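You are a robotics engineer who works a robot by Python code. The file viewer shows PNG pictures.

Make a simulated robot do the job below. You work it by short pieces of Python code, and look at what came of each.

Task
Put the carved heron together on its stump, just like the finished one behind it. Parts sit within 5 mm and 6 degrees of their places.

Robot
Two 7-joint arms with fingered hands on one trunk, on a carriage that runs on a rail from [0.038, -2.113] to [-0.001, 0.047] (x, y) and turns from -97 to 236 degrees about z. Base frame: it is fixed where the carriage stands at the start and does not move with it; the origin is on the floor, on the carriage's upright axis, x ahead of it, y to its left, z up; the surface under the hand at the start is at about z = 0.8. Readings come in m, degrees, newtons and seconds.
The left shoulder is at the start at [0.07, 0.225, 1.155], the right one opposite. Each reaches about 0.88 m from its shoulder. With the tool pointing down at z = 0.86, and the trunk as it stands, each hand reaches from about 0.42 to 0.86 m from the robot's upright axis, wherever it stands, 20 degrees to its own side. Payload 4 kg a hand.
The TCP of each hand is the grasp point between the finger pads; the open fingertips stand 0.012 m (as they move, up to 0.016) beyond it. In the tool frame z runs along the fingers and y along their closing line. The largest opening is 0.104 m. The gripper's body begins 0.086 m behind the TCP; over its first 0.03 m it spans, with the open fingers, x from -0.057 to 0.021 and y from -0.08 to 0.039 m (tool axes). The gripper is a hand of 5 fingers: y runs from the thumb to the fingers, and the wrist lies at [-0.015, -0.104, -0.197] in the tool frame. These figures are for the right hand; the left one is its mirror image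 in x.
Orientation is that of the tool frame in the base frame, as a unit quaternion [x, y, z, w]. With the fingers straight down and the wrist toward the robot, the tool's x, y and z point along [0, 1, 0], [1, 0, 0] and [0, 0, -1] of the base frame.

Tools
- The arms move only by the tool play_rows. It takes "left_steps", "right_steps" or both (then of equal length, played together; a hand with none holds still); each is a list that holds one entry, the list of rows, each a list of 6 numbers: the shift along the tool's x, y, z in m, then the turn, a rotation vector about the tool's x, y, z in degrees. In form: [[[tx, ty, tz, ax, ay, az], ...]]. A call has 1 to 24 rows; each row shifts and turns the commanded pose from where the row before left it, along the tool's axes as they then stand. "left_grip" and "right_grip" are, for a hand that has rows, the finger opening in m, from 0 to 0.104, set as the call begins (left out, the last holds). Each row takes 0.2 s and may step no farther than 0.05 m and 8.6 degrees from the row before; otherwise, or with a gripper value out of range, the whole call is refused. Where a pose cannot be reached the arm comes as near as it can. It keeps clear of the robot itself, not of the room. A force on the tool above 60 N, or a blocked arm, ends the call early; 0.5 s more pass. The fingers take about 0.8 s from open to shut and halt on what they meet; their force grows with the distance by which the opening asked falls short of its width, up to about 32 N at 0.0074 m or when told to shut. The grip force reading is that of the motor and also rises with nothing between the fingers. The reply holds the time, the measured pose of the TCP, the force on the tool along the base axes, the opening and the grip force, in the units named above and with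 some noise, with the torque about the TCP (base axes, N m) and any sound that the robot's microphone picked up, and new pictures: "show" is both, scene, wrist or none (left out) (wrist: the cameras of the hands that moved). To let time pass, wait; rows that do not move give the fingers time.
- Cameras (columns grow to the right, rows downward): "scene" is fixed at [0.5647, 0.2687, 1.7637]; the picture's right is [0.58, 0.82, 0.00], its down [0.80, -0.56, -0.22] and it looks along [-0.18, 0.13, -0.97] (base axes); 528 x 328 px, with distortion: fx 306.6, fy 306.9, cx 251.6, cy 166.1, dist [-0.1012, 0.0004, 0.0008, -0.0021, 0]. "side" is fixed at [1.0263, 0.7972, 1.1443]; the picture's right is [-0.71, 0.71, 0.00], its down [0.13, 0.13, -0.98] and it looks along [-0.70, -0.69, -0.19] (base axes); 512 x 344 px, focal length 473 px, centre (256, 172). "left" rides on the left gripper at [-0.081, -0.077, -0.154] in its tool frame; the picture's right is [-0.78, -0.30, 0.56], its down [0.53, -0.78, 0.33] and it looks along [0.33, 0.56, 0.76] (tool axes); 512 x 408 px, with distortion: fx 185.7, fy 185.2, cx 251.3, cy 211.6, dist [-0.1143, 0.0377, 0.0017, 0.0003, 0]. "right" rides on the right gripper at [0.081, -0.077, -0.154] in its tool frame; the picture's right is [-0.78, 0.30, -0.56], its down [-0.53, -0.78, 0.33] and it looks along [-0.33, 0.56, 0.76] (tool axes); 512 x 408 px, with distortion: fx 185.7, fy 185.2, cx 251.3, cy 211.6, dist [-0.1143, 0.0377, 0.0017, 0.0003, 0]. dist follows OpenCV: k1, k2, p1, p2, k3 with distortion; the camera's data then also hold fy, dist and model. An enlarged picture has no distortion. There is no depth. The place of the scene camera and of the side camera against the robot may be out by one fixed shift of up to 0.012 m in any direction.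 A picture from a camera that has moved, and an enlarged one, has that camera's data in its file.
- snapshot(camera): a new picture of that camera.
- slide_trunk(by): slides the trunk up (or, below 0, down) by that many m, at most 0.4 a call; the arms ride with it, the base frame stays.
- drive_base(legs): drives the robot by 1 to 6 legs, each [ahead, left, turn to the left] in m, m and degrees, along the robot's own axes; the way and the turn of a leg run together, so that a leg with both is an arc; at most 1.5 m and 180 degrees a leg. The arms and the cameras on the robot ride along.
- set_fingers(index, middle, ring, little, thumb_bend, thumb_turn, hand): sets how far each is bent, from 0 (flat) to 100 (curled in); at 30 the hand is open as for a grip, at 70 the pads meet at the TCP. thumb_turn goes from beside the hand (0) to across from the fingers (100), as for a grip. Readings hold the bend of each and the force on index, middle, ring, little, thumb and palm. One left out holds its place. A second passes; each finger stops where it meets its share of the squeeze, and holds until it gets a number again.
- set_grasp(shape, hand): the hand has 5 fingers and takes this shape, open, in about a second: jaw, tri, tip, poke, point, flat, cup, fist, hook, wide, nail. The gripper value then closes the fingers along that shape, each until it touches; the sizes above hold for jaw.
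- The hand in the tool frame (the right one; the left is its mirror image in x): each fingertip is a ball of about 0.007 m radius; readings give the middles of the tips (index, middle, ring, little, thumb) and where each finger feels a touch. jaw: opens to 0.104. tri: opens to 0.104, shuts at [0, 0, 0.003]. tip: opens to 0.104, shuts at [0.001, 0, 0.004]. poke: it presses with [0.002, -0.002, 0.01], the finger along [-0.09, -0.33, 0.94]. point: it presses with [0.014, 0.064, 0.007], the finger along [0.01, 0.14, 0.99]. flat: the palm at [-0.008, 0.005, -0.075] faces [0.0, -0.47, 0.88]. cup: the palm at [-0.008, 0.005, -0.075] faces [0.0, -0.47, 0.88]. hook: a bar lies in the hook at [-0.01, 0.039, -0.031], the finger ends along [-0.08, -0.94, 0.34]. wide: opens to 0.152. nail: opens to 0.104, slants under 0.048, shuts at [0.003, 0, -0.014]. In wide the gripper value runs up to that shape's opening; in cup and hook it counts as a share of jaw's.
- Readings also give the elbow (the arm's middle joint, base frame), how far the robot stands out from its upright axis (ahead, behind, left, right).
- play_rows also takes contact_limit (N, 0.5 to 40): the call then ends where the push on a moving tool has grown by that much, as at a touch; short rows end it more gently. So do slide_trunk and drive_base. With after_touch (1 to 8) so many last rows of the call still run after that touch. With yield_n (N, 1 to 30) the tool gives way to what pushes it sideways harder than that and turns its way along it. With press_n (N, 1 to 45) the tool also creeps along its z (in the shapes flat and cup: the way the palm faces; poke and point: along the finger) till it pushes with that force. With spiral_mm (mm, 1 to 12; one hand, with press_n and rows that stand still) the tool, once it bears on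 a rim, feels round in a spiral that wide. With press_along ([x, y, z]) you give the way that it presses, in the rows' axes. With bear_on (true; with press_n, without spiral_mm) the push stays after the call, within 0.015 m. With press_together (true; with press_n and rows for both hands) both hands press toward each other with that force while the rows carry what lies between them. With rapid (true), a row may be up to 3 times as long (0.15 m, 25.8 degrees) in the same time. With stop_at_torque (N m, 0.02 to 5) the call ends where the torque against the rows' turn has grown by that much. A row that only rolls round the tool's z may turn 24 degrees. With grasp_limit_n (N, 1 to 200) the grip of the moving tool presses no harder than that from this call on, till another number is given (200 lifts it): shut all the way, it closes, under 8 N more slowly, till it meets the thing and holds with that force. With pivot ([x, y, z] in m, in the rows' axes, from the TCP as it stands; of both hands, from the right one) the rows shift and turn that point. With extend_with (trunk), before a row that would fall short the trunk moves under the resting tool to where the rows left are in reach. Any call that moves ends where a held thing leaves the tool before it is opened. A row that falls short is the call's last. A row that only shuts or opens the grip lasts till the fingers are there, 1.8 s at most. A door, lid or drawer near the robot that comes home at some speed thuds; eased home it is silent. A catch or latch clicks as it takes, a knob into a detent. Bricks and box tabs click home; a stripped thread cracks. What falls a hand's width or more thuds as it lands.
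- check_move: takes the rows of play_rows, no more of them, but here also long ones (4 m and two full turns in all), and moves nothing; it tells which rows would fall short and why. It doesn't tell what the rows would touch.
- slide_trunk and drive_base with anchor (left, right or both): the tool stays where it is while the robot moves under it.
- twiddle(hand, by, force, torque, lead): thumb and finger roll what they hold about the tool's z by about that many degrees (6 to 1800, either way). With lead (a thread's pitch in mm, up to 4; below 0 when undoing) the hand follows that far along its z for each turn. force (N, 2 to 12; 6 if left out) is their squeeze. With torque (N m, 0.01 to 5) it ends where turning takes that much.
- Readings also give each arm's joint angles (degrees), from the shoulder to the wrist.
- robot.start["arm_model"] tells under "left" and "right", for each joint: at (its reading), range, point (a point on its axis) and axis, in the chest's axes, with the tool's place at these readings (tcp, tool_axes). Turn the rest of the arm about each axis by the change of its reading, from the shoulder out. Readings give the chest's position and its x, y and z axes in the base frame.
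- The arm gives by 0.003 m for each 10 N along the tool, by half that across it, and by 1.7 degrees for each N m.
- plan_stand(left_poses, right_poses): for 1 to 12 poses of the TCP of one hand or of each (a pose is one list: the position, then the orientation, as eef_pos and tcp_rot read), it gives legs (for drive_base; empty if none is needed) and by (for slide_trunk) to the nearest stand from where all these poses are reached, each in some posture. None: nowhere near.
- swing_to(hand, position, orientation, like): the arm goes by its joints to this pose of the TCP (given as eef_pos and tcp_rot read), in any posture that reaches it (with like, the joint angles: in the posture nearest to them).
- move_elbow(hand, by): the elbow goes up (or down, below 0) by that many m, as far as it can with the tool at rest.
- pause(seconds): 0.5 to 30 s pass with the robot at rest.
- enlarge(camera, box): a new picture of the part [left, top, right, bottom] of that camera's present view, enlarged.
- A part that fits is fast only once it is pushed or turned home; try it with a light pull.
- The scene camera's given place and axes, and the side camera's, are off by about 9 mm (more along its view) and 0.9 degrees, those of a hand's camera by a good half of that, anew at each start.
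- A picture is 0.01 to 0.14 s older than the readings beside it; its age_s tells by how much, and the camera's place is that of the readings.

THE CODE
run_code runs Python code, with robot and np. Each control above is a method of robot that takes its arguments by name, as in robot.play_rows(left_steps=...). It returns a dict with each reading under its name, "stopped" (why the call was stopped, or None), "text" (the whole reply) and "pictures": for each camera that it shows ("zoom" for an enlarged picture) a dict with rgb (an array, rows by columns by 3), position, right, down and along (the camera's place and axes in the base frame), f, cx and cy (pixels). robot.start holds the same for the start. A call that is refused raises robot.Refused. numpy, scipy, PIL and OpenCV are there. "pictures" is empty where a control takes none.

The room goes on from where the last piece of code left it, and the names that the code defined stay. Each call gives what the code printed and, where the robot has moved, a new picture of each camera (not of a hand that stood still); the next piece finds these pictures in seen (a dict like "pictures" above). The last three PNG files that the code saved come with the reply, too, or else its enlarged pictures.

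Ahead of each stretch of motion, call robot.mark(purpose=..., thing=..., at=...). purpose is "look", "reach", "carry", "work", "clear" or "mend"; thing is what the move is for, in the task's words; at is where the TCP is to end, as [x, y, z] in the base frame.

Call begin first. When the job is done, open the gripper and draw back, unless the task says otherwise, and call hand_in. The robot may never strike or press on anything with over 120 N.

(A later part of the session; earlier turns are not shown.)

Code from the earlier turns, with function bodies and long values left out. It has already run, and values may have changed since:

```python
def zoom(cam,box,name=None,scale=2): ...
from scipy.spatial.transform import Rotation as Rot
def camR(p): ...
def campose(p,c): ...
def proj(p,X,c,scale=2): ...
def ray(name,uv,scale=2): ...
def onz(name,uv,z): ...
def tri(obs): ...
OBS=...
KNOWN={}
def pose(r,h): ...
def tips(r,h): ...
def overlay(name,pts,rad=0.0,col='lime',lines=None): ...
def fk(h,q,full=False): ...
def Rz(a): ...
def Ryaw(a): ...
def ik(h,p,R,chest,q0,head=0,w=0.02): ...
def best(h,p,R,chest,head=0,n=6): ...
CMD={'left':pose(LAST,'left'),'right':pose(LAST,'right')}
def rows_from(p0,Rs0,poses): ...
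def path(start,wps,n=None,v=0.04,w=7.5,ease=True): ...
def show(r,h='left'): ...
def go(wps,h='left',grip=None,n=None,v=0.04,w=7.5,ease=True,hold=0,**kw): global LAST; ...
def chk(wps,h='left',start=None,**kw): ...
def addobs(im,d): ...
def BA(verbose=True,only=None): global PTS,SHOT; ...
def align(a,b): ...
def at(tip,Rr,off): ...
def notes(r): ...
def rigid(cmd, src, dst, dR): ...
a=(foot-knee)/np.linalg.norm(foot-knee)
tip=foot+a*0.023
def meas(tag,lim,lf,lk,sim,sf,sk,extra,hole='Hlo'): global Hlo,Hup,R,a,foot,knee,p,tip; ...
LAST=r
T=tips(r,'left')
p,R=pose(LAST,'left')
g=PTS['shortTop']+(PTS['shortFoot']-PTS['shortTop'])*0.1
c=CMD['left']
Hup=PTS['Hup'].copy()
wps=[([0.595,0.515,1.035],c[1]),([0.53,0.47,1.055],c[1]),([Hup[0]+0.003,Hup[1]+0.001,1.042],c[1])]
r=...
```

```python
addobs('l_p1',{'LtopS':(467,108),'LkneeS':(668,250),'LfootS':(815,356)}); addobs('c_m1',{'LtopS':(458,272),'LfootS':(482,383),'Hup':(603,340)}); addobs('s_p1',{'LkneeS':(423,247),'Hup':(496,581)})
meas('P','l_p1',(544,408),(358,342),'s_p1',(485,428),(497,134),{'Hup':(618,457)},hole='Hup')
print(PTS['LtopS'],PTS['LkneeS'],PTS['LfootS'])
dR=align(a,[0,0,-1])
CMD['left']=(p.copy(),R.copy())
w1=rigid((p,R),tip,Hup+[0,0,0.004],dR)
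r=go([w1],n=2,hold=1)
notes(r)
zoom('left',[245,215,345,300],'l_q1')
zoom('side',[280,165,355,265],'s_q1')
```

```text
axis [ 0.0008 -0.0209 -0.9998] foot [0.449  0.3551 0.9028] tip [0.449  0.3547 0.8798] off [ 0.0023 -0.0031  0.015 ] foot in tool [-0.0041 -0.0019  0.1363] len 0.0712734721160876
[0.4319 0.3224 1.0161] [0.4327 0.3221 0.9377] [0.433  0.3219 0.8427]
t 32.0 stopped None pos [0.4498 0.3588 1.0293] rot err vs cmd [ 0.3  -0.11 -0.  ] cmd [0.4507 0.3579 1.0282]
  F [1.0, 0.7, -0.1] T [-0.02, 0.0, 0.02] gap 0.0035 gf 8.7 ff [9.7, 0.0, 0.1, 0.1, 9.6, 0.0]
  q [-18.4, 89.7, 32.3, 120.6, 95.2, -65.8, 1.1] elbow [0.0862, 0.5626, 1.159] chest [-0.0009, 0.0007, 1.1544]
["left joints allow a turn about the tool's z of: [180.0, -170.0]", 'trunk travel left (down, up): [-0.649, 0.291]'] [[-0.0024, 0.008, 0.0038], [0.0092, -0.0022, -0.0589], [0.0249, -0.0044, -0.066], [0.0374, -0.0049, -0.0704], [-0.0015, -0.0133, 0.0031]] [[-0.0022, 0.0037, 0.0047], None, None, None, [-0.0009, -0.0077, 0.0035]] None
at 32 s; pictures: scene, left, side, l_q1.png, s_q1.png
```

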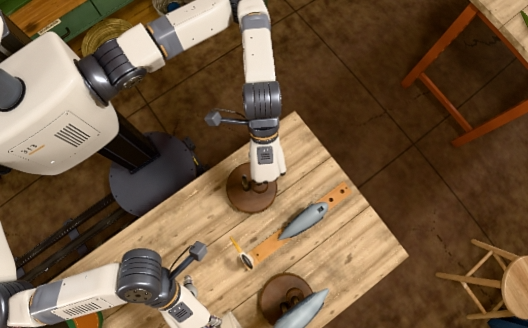

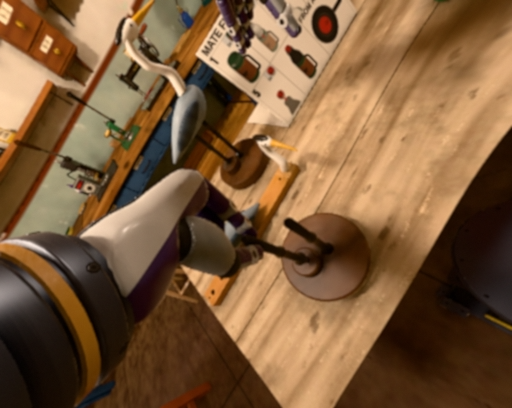

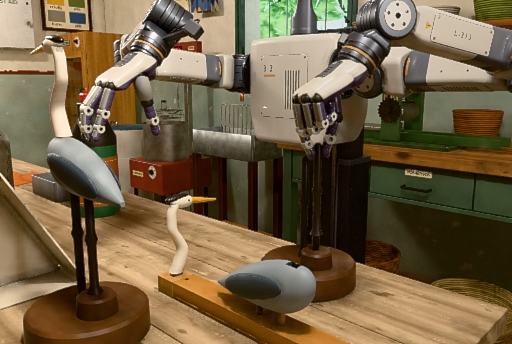

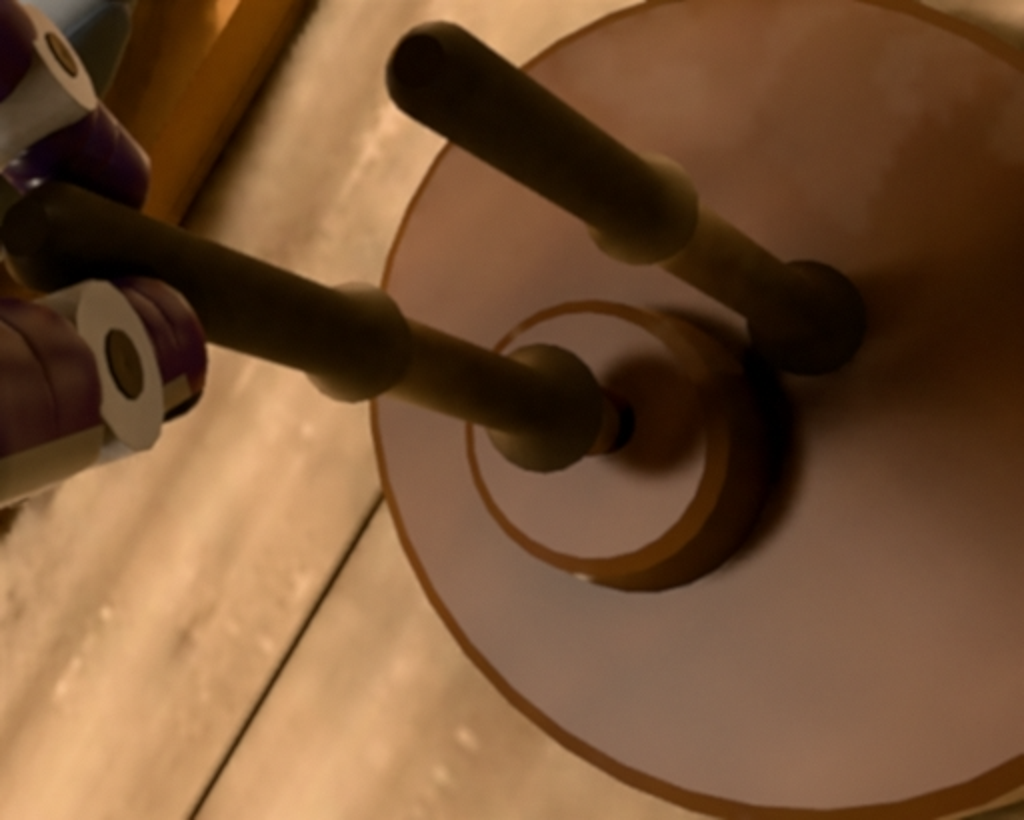

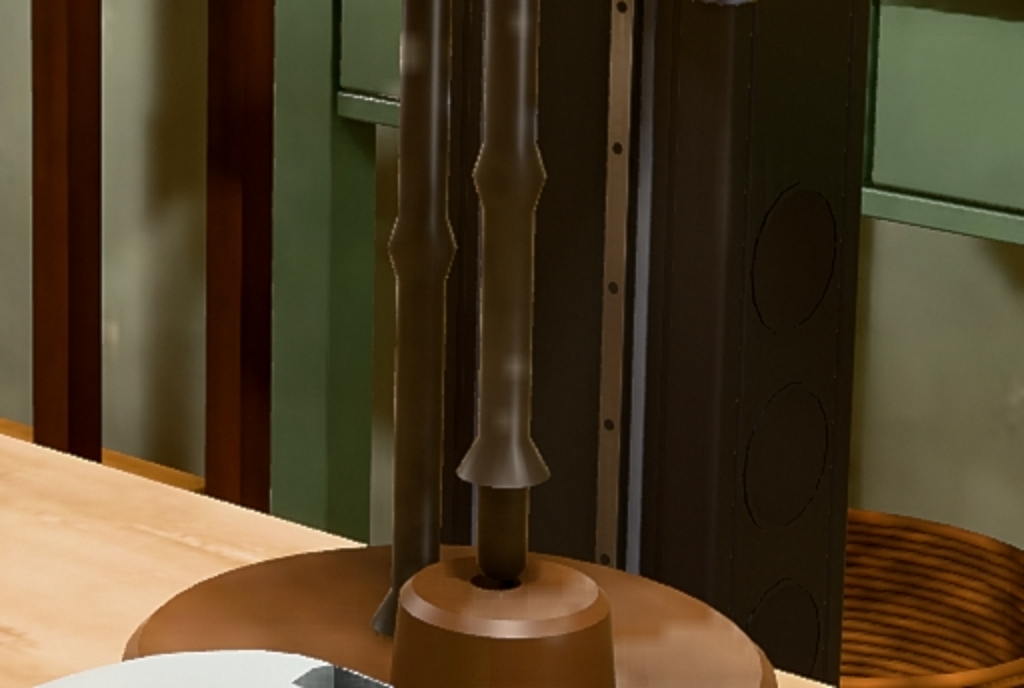

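```python
meas('Q','l_q1',(544,408),(358,342),'s_q1',(504,472),(510,176),{'Hup':(603,423),'LtopS':(420,60),'LkneeS':(643,209),'LfootS':(807,317)},hole='Hup')
off=(tip-Hup)*[1,1,0]; c=CMD['left']
if np.linalg.norm(off)<0.0028:
    r=go([(c[0]-off-[0,0,0.003],c[1]),(c[0]-off-[0,0,0.0295],c[1])],n=8,ease=False,contact_limit=4)
    notes(r)
    zoom('left',[245,215,345,300],'l_r1')
    zoom('side',[280,165,355,265],'s_r1')
```

```text
axis [ 0.0023  0.0031 -1.    ] foot [0.4469 0.3593 0.8924] tip [0.4469 0.3593 0.8694] off [0.0002 0.0015 0.0046] foot in tool [-0.0038 -0.0012  0.1369] len 0.07165463947446019
t 34.4 stopped stopped in row 8 (left hand): the force on the tool changed by as much as was asked; the commanded pose now lies on the row's line, as far along as the tool got pos [0.4487 0.356  1.0019] rot err vs cmd [0. 0. 0.] cmd [0.4487 0.356  1.0019]
  F [0.7, -0.6, 1.4] T [-0.01, 0.0, -0.03] gap 0.0035 gf 9.0 ff [9.5, 0.0, 0.0, 0.1, 9.3, 0.0]
  q [-19.9, 87.9, 29.9, 122.0, 91.7, -63.2, 1.4] elbow [0.0861, 0.5629, 1.1464] chest [-0.001, 0.0005, 1.1544]
["left joints allow a turn about the tool's z of: [180.0, -170.0]", 'trunk travel left (down, up): [-0.65, 0.29]', "stopped in row 8 (left hand): the force on the tool changed by as much as was asked; the commanded pose now lies on the row's line, as far along as the tool got"] [[-0.0024, 0.008, 0.0038], [0.0092, -0.0022, -0.0589], [0.0249, -0.0044, -0.066], [0.0374, -0.0049, -0.0704], [-0.0015, -0.0133, 0.0031]] [[-0.0022, 0.004, 0.0045], None, None, None, [-0.001, -0.0078, 0.0032]] None
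at 34 s; pictures: scene, left, side, l_r1.png, s_r1.png
```

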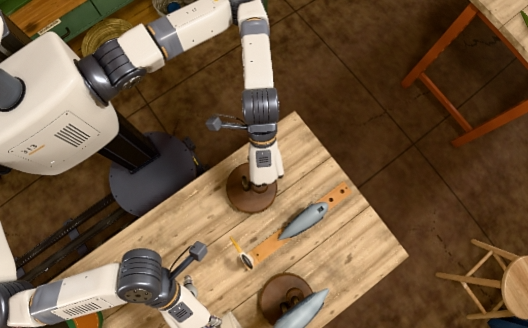

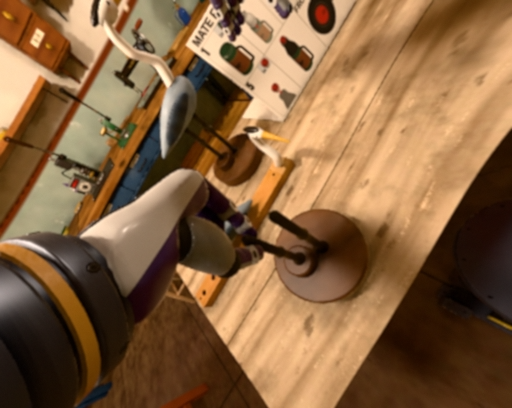

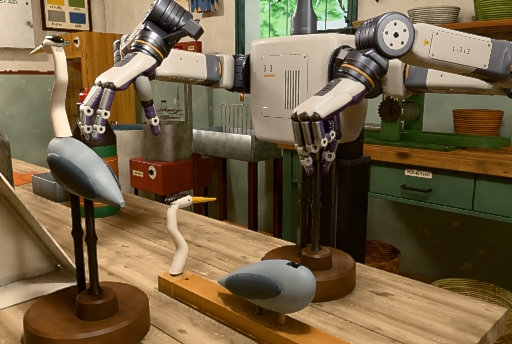

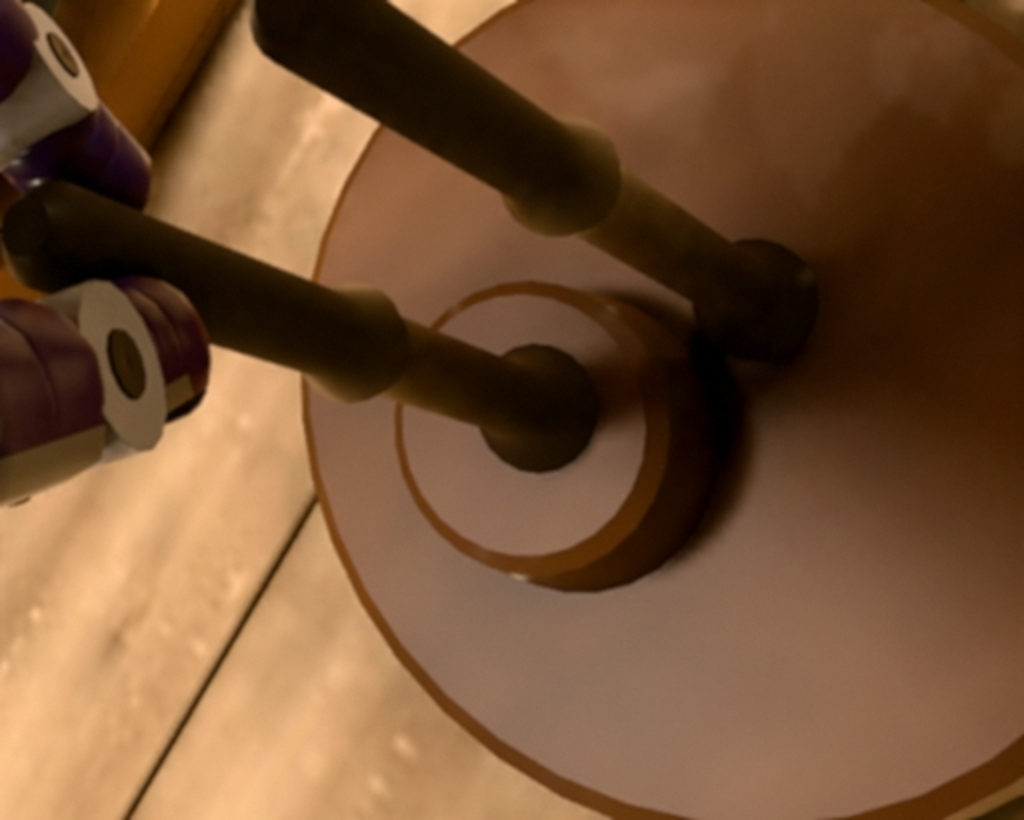

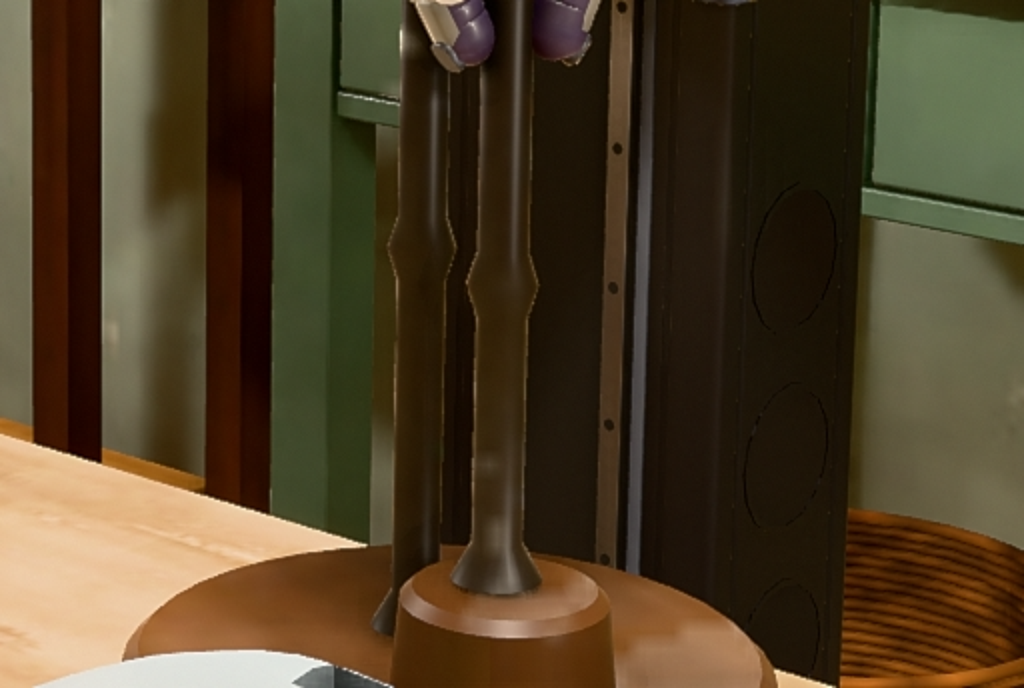

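```python
print('wing far front',tri({'c_legs':(509,415),'s_body':(610,340),'l_a2':(172,444)}),'rear',tri({'c_legs':(197,605),'l_a2':(716,235)}))
print('wing near front',tri({'c_legs':(411,293),'l_a2':(314,627),'l_legs':(478,388)}),'rear',tri({'c_legs':(143,526),'l_a2':(850,337),'l_legs':(826,190)}))
print('wing outer',onz('c_legs',(283,380),0.878),onz('c_legs',(378,512),0.878))
print('pegs',onz('s_body',(610,631),0.8275),onz('s_body',(426,547),0.8275))
def Rgrasp(yaw,pitch,roll=0): return Ryaw(yaw)@Rot.from_euler('y',pitch,degrees=True).as_matrix()@Rot.from_euler('x',roll,degrees=True).as_matrix()
def track(h,poses,chests,q0):
    q=np.array(q0,float); out=[]
    for (p_,R_),ch in zip(poses,chests):
        q,e,er,m=ik(h,p_,R_,ch,q); out.append((q.copy(),e,er,m))
    return out
q0=np.array(LAST['left_joint angles'])
for pitch in [-30,0,30]:
  for tot in [158,-202]:
    for dz in [0.2,0.28]:
        ps=[];chs=[]
        A=np.array([0.613,0.412,0.882]); B=np.array([0.44,0.34,1.07])
        ps.append((np.array([0.53,0.39,1.0]),Rgrasp(-15,pitch/2))); chs.append(np.array([0,0,1.155]))
        ps.append((A,Rgrasp(0,pitch))); chs.append(np.array([0,0,1.155]))
        ps.append((A+[0,0,0.2],Rgrasp(0,pitch))); chs.append(np.array([0,0,1.155+dz]))
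        for u in np.linspace(0,1,13)[1:]:
            ps.append((A+[0,0,0.2]+(B-A-[0,0,0.2])*min(1,u*1.3),Rgrasp(tot*u,pitch))); chs.append(np.array([0,0,1.155+dz]))
        o=track('left',ps,chs,q0)
        print(pitch,tot,dz,'maxerr',round(max(x[1] for x in o),1),round(max(x[2] for x in o),1),'min margin',round(min(x[3] for x in o)),'pick',np.round(o[1][0]),'end',np.round(o[-1][0]))
```

```text
wing far front [0.636  0.4542 0.889 ] rear [0.6296 0.3427 0.859 ]
wing near front [0.5884 0.4531 0.8896] rear [0.5995 0.3428 0.8597]
wing outer [0.5881 0.4045 0.878 ] [0.6378 0.4044 0.878 ]
pegs [0.6124 0.4335 0.8275] [0.6135 0.3955 0.8275]
-30 158 0.2 maxerr 69.3 49.6 min margin 0 pick [-66. 118.  33.  78. 164. -26. -28.] end [-54. 147.  15.  94. 127. -77. 172.]
-30 158 0.28 maxerr 63.9 48.2 min margin 0 pick [-66. 118.  33.  78. 164. -26. -28.] end [-66. 147.  16.  89. 127. -69. 172.]
-30 -202 0.2 maxerr 25.7 9.2 min margin 0 pick [-66. 118.  33.  78. 164. -26. -28.] end [ -66.  147.   36.  106.  104.  -91. -135.]
-30 -202 0.28 maxerr 49.9 15.9 min margin 0 pick [-66. 118.  33.  78. 164. -26. -28.] end [ -66.  147.   27.  108.  101.  -74. -136.]
0 158 0.2 maxerr 15.1 9.8 min margin 0 pick [-53. 130.  18.  92.  85. -18.  45.] end [-57. 147.  17.  92. 136. -79. 172.]
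0 158 0.28 maxerr 18.4 10.7 min margin 0 pick [-53. 130.  18.  92.  85. -18.  45.] end [-66. 147.  17.  90. 134. -69. 172.]
0 -202 0.2 maxerr 0.0 0.0 min margin 1 pick [-53. 130.  18.  92.  85. -18.  45.] end [ -65.  140.   36.   96.  120.  -89. -166.]
0 -202 0.28 maxerr 13.9 4.0 min margin 0 pick [-53. 130.  18.  92.  85. -18.  45.] end [-66. 147.  22.  96. -55.  69.   9.]
30 158 0.2 maxerr 8.9 2.8 min margin 0 pick [-60. 137.  27.  99.  48. -49.  69.] end [-66. 141.  25.  79. 145. -92. 157.]
30 158 0.28 maxerr 34.8 10.3 min margin 0 pick [-60. 137.  27.  99.  48. -49.  69.] end [-66. 147.  11.  85. 153. -73. 149.]
30 -202 0.2 maxerr 0.0 0.0 min margin 0 pick [-60. 137.  27.  99.  48. -49.  69.] end [-66. 141.  25.  80. -35.  92. -23.]
30 -202 0.28 maxerr 22.1 6.5 min margin 0 pick [-60. 137.  27.  99.  48. -49.  69.] end [-66. 147.  11.  85. -27.  73. -31.]
at 34 s; pictures: none, as the robot has not moved
```

```python
def chkposes(poses,h='left',start=None):
    rows=rows_from(*(start or CMD[h]),poses); r=robot.check_move(**{h+'_steps':[rows]}); print(len(rows),r['text']); return r
A=np.array([0.613,0.412,0.882]); B=np.array([0.44,0.34,1.07]); c=CMD['left']
for pitch in [0,25]:
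  for tot in [158,-202]:
    ps=[(c[0]+[0,0,0.04],c[1]),(A+[0,0,0.08],Rgrasp(0,pitch)),(A,Rgrasp(0,pitch)),(A+[0,0,0.19],Rgrasp(0,pitch))]
    for u in np.linspace(0,1,9)[1:]: ps.append((A+[0,0,0.19]+(B-A-[0,0,0.19])*min(1,u*1.3),Rgrasp(tot*u,pitch)))
    ps.append((B-[0,0,0.04],Rgrasp(tot,pitch)))
    print(pitch,tot); chkposes(ps)
```

```text
0 158
13 left hand would fall short: row 12, 13 (row 12: joint 2, 7 at its end (1 is at the shoulder); short by 0.002 m and 16.0 degrees; another posture of the arm reaches the last pose; with extend_with the robot looks for a place from which the rows are in reach)
left fingertips at the last pose, as now bent (base frame): [[0.432, 0.346, 1.026], [0.437, 0.332, 1.09], [0.433, 0.316, 1.097], [0.43, 0.305, 1.102], [0.451, 0.337, 1.028]]
0 -202
13 every row is in reach
left fingertips at the last pose, as now bent (base frame): [[0.432, 0.346, 1.026], [0.437, 0.332, 1.09], [0.433, 0.316, 1.097], [0.43, 0.305, 1.102], [0.451, 0.337, 1.028]]
25 158
13 every row is in reach
left fingertips at the last pose, as now bent (base frame): [[0.431, 0.344, 1.026], [0.447, 0.356, 1.088], [0.445, 0.344, 1.101], [0.443, 0.336, 1.111], [0.451, 0.336, 1.028]]
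25 -202
13 left hand would fall short: row 12, 13 (row 12: joint 6, 7 at its end (1 is at the shoulder); short by 0.001 m and 13.0 degrees; another posture of the arm reaches the last pose; with extend_with the robot looks for a place from which the rows are in reach)
left fingertips at the last pose, as now bent (base frame): [[0.431, 0.344, 1.026], [0.447, 0.356, 1.088], [0.445, 0.344, 1.101], [0.442, 0.336, 1.111], [0.451, 0.336, 1.028]]
at 34 s; pictures: scene, side
```

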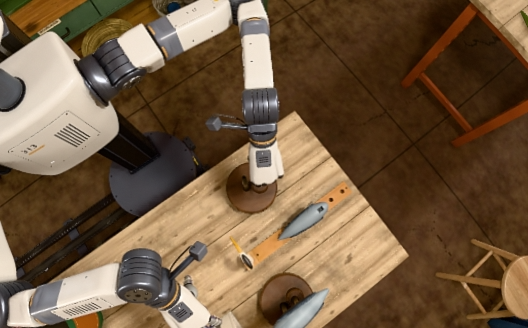

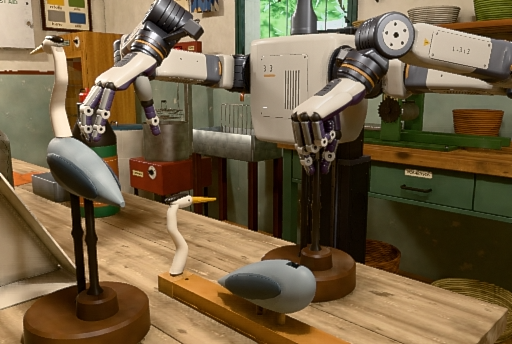

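```python
def trial(pitch,tot,sg,roll=0):
    M=np.array([0.53,0.43,1.075])
    ps=[(c[0]+[0,0,0.04],c[1]),(A+[0,0,0.1],Rgrasp(0,pitch,roll)),(A,Rgrasp(0,pitch,roll)),(A+[0,0,0.19],Rgrasp(0,pitch,roll))]
    for u in np.linspace(0,1,7)[1:]:
        P_=(1-u)**2*(A+[0,0,0.19])+2*u*(1-u)*np.array([0.48,0.45,1.08])+u*u*B
        ps.append((P_,Rgrasp(tot*u,pitch,roll)))
    ps.append((B-[0,0,0.045],Rgrasp(tot,pitch,roll)))
    for k in range(1,7): ps.append((B-[0,0,0.045],Rgrasp(tot+sg*5*k,pitch,roll)))
    t=robot.check_move(left_steps=[rows_from(*c,ps)])['text'].split('\n')[0]
    print(pitch,tot,roll,t[:170])
for pitch in [10,15,20,25]: trial(pitch,158,1)
for pitch in [-15,-8,0,8]: trial(pitch,-202,-1)
```

```text
10 158 0 left hand would fall short: row 12, 13, 14, 15, 16, 17 (row 12: joint 2, 7 at its end (1 is at the shoulder); short by 0.002 m and 5.0 degrees; another posture of the arm
15 158 0 left hand would fall short: row 14, 15, 16, 17 (row 14: joint 2, 7 at its end (1 is at the shoulder); short by 0.002 m and 5.0 degrees; another posture of the arm reaches
20 158 0 left hand would fall short: row 16, 17 (row 16: joint 2, 5, 7 at its end (1 is at the shoulder); short by 0.001 m and 5.0 degrees; another posture of the arm reaches the 
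25 158 0 left hand would fall short: row 17 (row 17: joint 5, 7 at its end (1 is at the shoulder); short by 0.002 m and 7.0 degrees; another posture of the arm reaches the last po
-15 -202 0 every row is in reach
-8 -202 0 left hand would fall short: row 17 (row 17: joint 6, 7 at its end (1 is at the shoulder); short by 0.002 m and 5.0 degrees; another posture of the arm reaches the last po
0 -202 0 left hand would fall short: row 15, 16, 17 (row 15: joint 6, 7 at its end (1 is at the shoulder); short by 0.002 m and 5.0 degrees; another posture of the arm reaches the
8 -202 0 left hand would fall short: row 13, 14, 15, 16, 17 (row 13: joint 6, 7 at its end (1 is at the shoulder); short by 0.002 m and 4.0 degrees; another posture of the arm rea
at 34 s; pictures: scene, side
```

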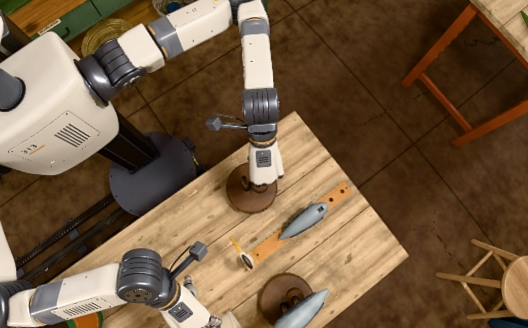

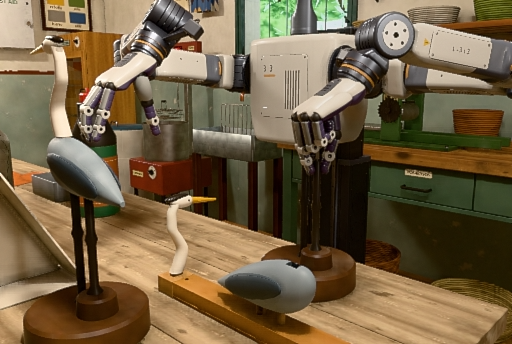

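```python
c=CMD['left']
robot.mark(purpose='clear',thing='short leg',at=[float(x) for x in c[0]+[0,0,0.045]])
r=go([(c[0]+[0,0,0.0005],c[1])],n=1,hold=0,grip=0.035)
c=CMD['left']
RG=Rgrasp(1.4,18); A=np.array([0.6129,0.410,0.8795])
robot.mark(purpose='reach',thing='body',at=[float(x) for x in A])
r=go([(c[0]+[0,0,0.04],c[1]),([0.52,0.385,1.052],Rgrasp(-15,8)),([0.60,0.405,1.0],RG),(A+[0,0,0.08],RG)])
r=robot.set_grasp(shape='jaw',hand='left'); LAST=r; show(r); notes(r)
zoom('side',[280,140,355,265],'s_t1')
zoom('left',[150,160,350,330],'l_t1'); overlay('l_t1',[PTS[k] for k in ['sockA','sockB','sockC','sockD','tail']])
zoom('scene',[207,150,295,215],'c_t1')
```

```text
t 36.0 stopped None pos [0.4476 0.3565 1.004 ] rot err vs cmd [ 0.  0. -0.] cmd [0.4487 0.356  1.0024]
  F [0.1, -0.7, 0.0] T [-0.03, -0.02, -0.03] gap 0.0333 gf 0.0 ff [0.1, 0.0, 0.0, 0.1, 0.1, 0.0]
  q [-19.8, 88.0, 29.9, 122.0, 91.8, -63.3, 1.4] elbow [0.0866, 0.5654, 1.1486] chest [-0.0009, 0.0006, 1.1544]
t 38.3 stopped None pos [0.6119 0.4081 0.9607] rot err vs cmd [-0.1   0.13 -0.15] cmd [0.6129 0.41   0.9595]
  F [-0.6, 0.2, -0.3] T [0.01, -0.02, 0.04] gap 0.0331 gf 0.0 ff [0.0, 0.1, 0.0, 0.0, 0.0, 0.0]
  q [-48.4, 128.8, 30.1, 98.8, 67.6, -46.0, 51.5] elbow [0.2473, 0.4831, 1.2911] chest [-0.0, -0.0, 1.1558]
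t 39.2 stopped None pos [0.6116 0.4085 0.9606] rot err vs cmd [-0.1   0.13 -0.15] cmd [0.6129 0.41   0.9595]
  F [-0.1, 0.7, -0.2] T [0.02, 0.01, -0.02] gap 0.0928 gf 0.1 ff [0.0, 0.1, 0.0, 0.0, 0.0, 0.1]
  q [-48.4, 128.7, 30.1, 98.8, 67.6, -46.0, 51.5] elbow [0.2434, 0.4841, 1.2873] chest [-0.0, 0.0002, 1.1558]
['trunk travel left (down, up): [-0.65, 0.29]'] [[-0.006, 0.057, 0.0033], [0.0105, 0.0532, 0.0034], [0.0282, 0.0549, 0.0013], [0.0442, 0.0487, -0.0153], [0.0005, -0.0586, 0.0027]] None None
at 43 s; pictures: scene, left, side, s_t1.png, l_t1.png, c_t1.png
```

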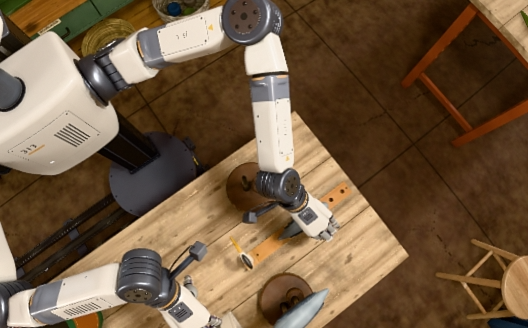

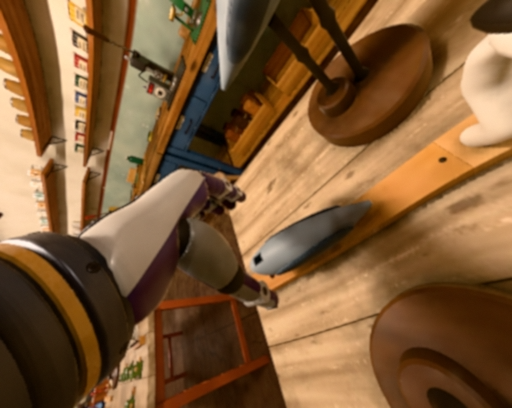

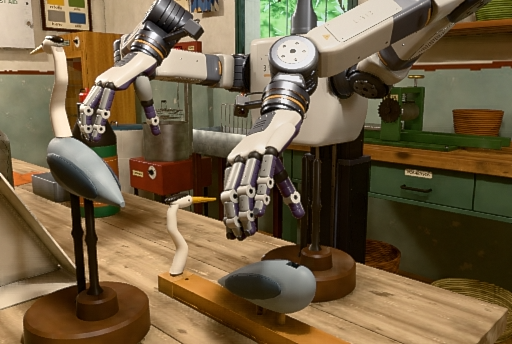

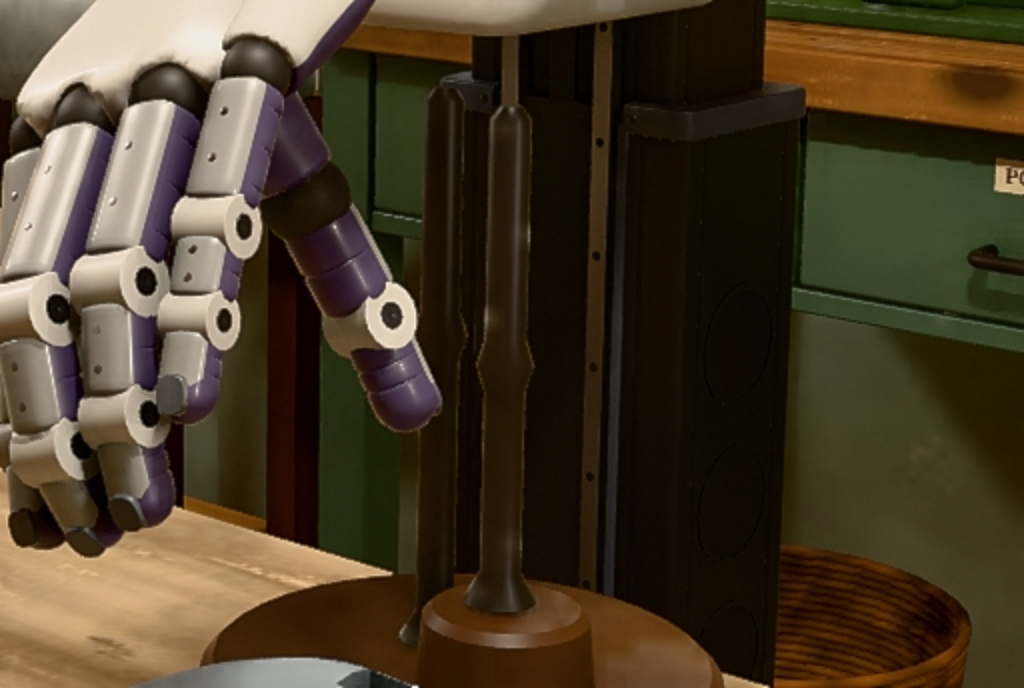

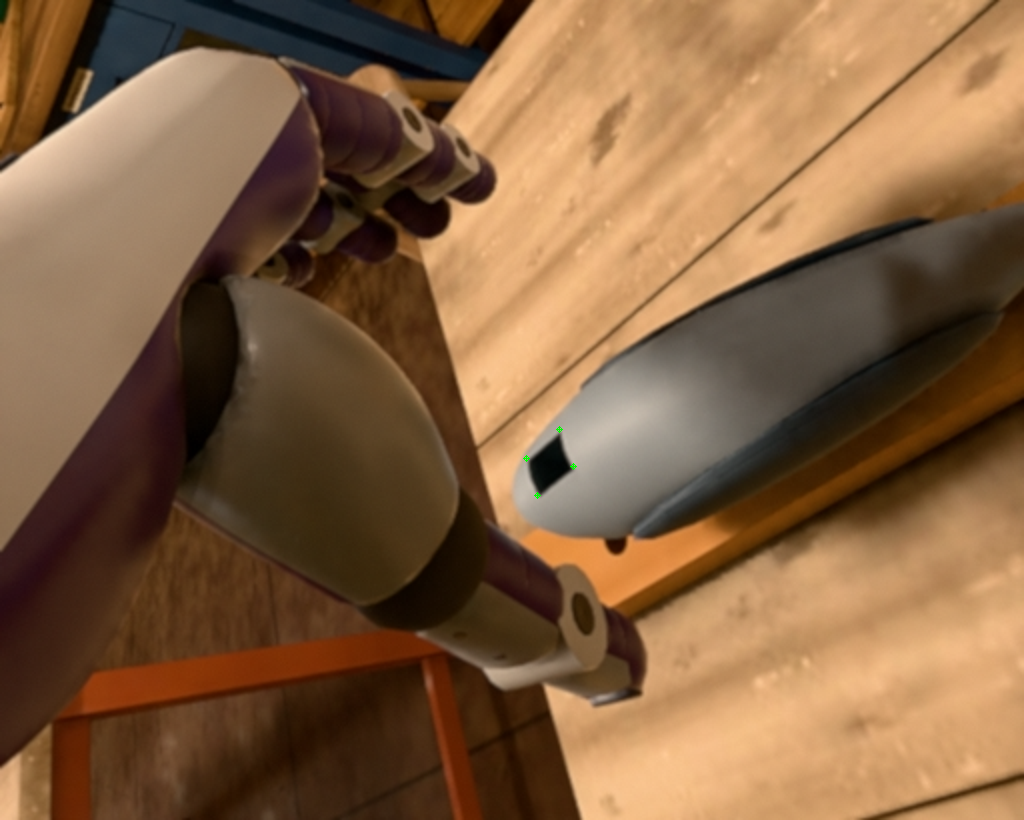

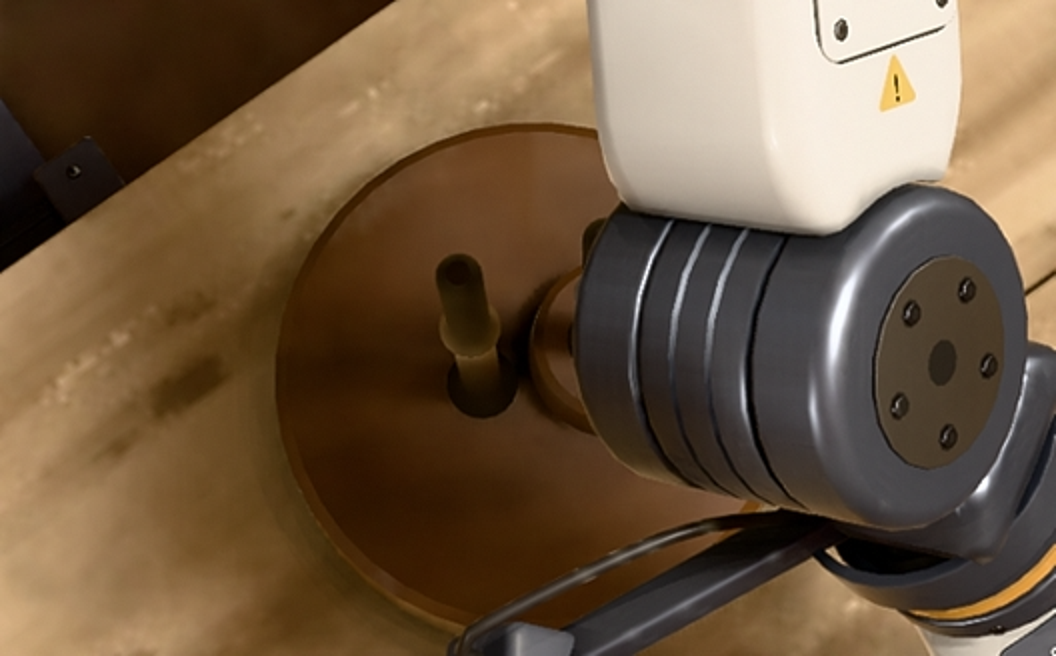

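```python
r=go([(A+[0.0008,0.001,-0.0008],RG)],n=6,grip=0.07)
notes(r); print(tips(r,'left'))
if not r['stopped'] and max(r['left_finger forces'])<0.5:
    r=robot.play_rows(left_steps=[[[0]*6]*2],left_grip=0.0,grasp_limit_n=18); LAST=r; show(r); notes(r); print(r['left_bend'])
zoom('side',[205,225,335,335],'s_u1')
zoom('left',[180,150,380,310],'l_u1'); overlay('l_u1',[PTS[k] for k in ['sockA','sockB','sockC','sockD','tail']])
```

```text
t 46.8 stopped None pos [0.6125 0.4099 0.8807] rot err vs cmd [-0.1   0.1   0.01] cmd [0.6137 0.411  0.8787]
  F [0.8, -0.3, 0.1] T [-0.01, 0.01, 0.01] gap 0.0691 gf 0.2 ff [0.1, 0.1, 0.0, 0.0, 0.1, 0.0]
  q [-59.6, 129.8, 30.2, 97.1, 55.2, -41.2, 63.4] elbow [0.2725, 0.4793, 1.2551] chest [-0.0, 0.0002, 1.1558]
["left joints allow a turn about the tool's z of: [20.0, -50.0]", 'trunk travel left (down, up): [-0.65, 0.29]'] [[-0.006, 0.0432, 0.0041], [0.011, 0.0439, 0.0042], [0.0272, 0.0435, 0.0014], [0.0421, 0.0432, -0.0136], [-0.0002, -0.0432, 0.0036]] None None
[[0.6558 0.4065 0.8749]
 [0.6561 0.4227 0.88  ]
 [0.6554 0.4373 0.8876]
 [0.6549 0.4468 0.9065]
 [0.5693 0.4098 0.8773]]
t 48.6 stopped None pos [0.6124 0.4102 0.8812] rot err vs cmd [-0.18  0.05 -0.16] cmd [0.6137 0.411  0.8787]
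  F [0.1, 0.5, 1.5] T [-0.02, 0.03, -0.01] gap 0.0425 gf 17.2 ff [8.9, 4.3, 2.0, 0.1, 15.5, 0.0]
  q [-59.6, 129.8, 30.2, 97.1, 55.2, -41.2, 63.3] elbow [0.2725, 0.4793, 1.2551] chest [-0.0001, 0.0002, 1.1558]
["left joints allow a turn about the tool's z of: [20.0, -50.0]", 'trunk travel left (down, up): [-0.65, 0.29]'] [[-0.0064, 0.0287, 0.004], [0.0115, 0.0288, 0.0049], [0.027, 0.0271, 0.0], [0.0416, 0.025, -0.0117], [-0.0014, -0.0298, 0.0028]] [[-0.0061, 0.0249, 0.0035], [0.0113, 0.0244, 0.0046], [0.0271, 0.0222, 0.0008], None, [-0.0008, -0.0247, 0.0044]] [-0.03, 0.02, 0.02]
[53.0, 53.0, 55.0, 58.0, 55.0, 100.0]
at 49 s; pictures: scene, left, side, s_u1.png, l_u1.png
```

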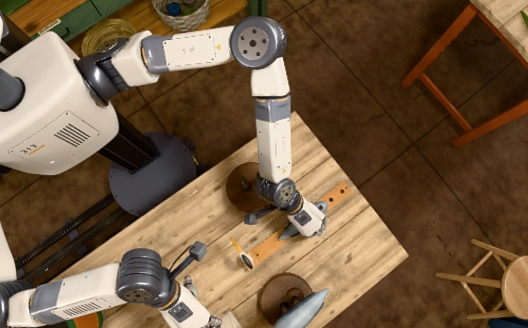

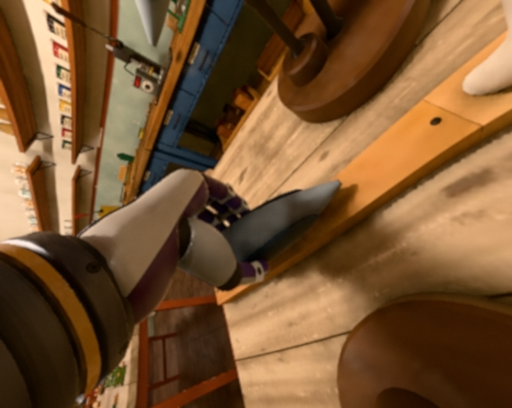

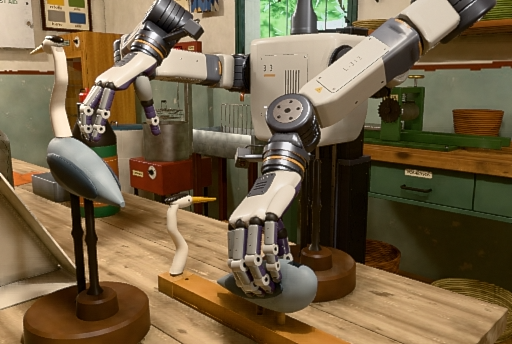

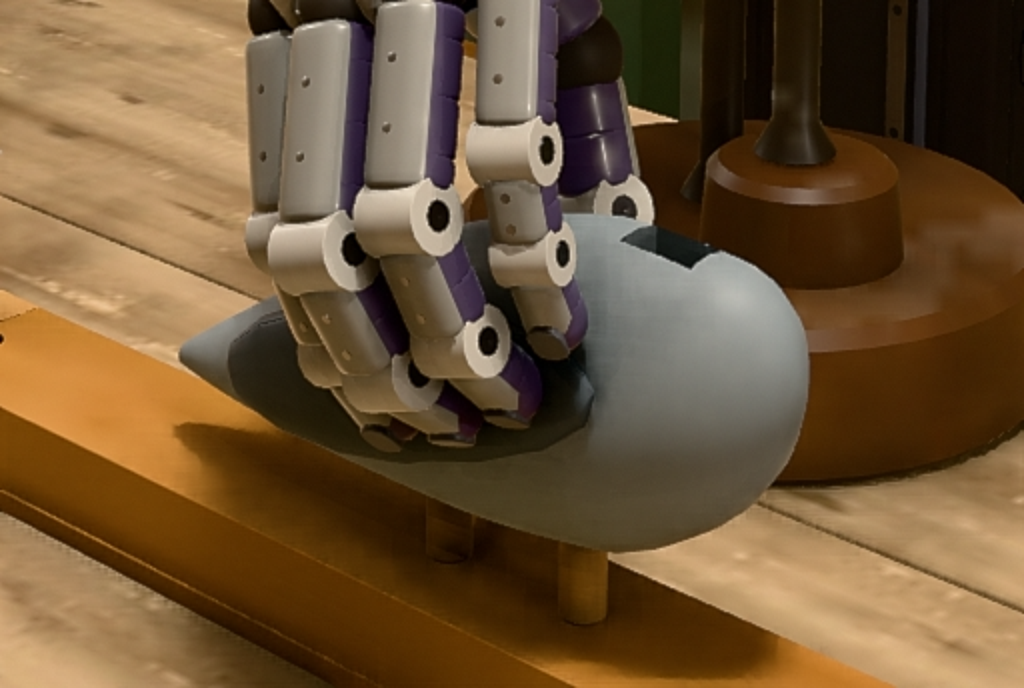

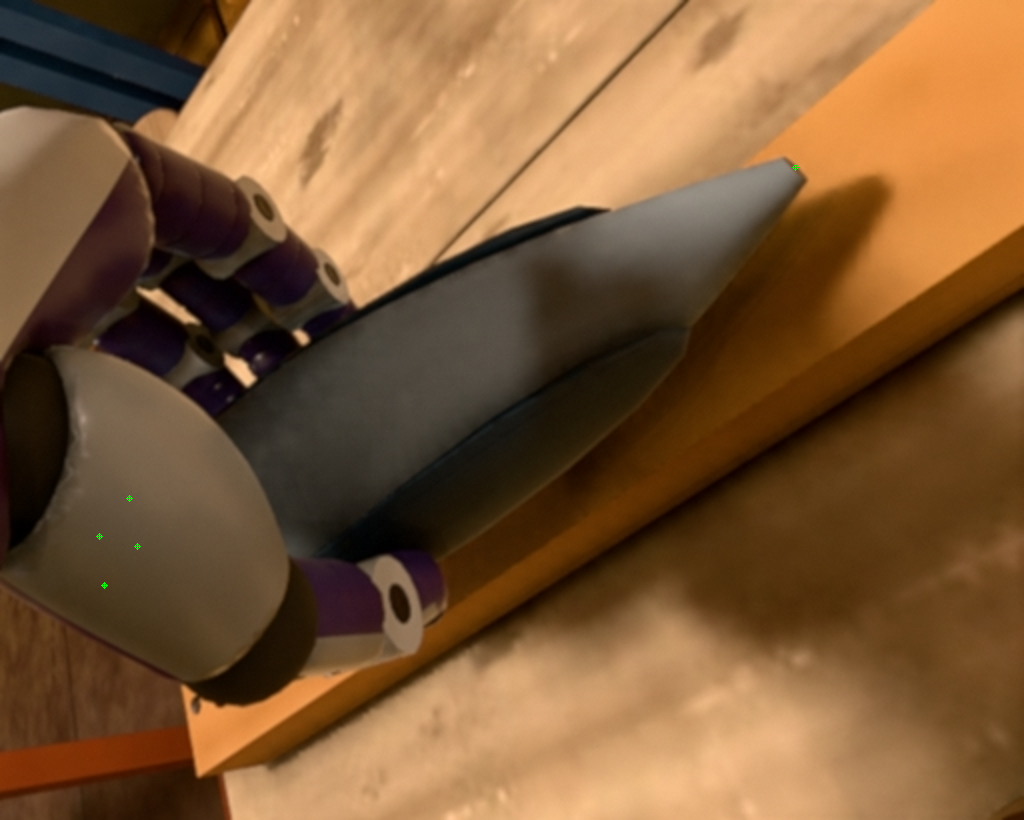

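```python
pG,RGm=pose(LAST,'left')
BODY={k:PTS[k].copy() for k in ['sockA','sockB','sockC','sockD','tail']}
BODY.update(wFF=np.array([0.636,0.4542,0.889]),wFR=np.array([0.6296,0.3427,0.859]),wNF=np.array([0.5884,0.4531,0.8896]),wNR=np.array([0.5995,0.3428,0.8597]),
  h1=np.array([0.6125,0.4336,0.845]),h2=np.array([0.6134,0.3956,0.845]))
BT={k:RGm.T@(v-pG) for k,v in BODY.items()}
c=CMD['left']
robot.mark(purpose='carry',thing='body',at=[0.441,0.343,1.03])
r=go([(c[0]+[0,0,0.05],c[1])],n=6)
notes(r)
def bodypts(r):
    p,R=pose(r,'left'); return {k:p+R@v for k,v in BT.items()}
bp=bodypts(r)
zoom('side',[205,205,335,315],'s_v1'); overlay('s_v1',list(bp.values()))
zoom('left',[180,150,380,310],'l_v1'); overlay('l_v1',list(bp.values()))
```

```text
t 50.2 stopped None pos [0.6121 0.412  0.9292] rot err vs cmd [-0.1   0.1   0.01] cmd [0.6137 0.411  0.9287]
  F [-0.8, -0.4, -0.9] T [-0.02, 0.0, -0.01] gap 0.0416 gf 18.7 ff [9.1, 4.2, 1.9, 0.0, 15.5, 0.0]
  q [-52.1, 129.1, 29.3, 98.4, 63.1, -43.5, 55.8] elbow [0.2554, 0.4815, 1.2763] chest [0.0001, 0.0003, 1.1558]
["left joints allow a turn about the tool's z of: [90.0, -70.0]", 'trunk travel left (down, up): [-0.65, 0.29]'] [[-0.0064, 0.0287, 0.004], [0.0115, 0.0288, 0.0049], [0.027, 0.0271, 0.0], [0.0416, 0.025, -0.0117], [-0.0014, -0.0298, 0.0028]] [[-0.0065, 0.0251, 0.004], [0.0105, 0.0239, 0.0048], [0.0267, 0.0222, 0.001], None, [-0.0002, -0.0253, 0.004]] None
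at 50 s; pictures: scene, left, side, s_v1.png, l_v1.png
```

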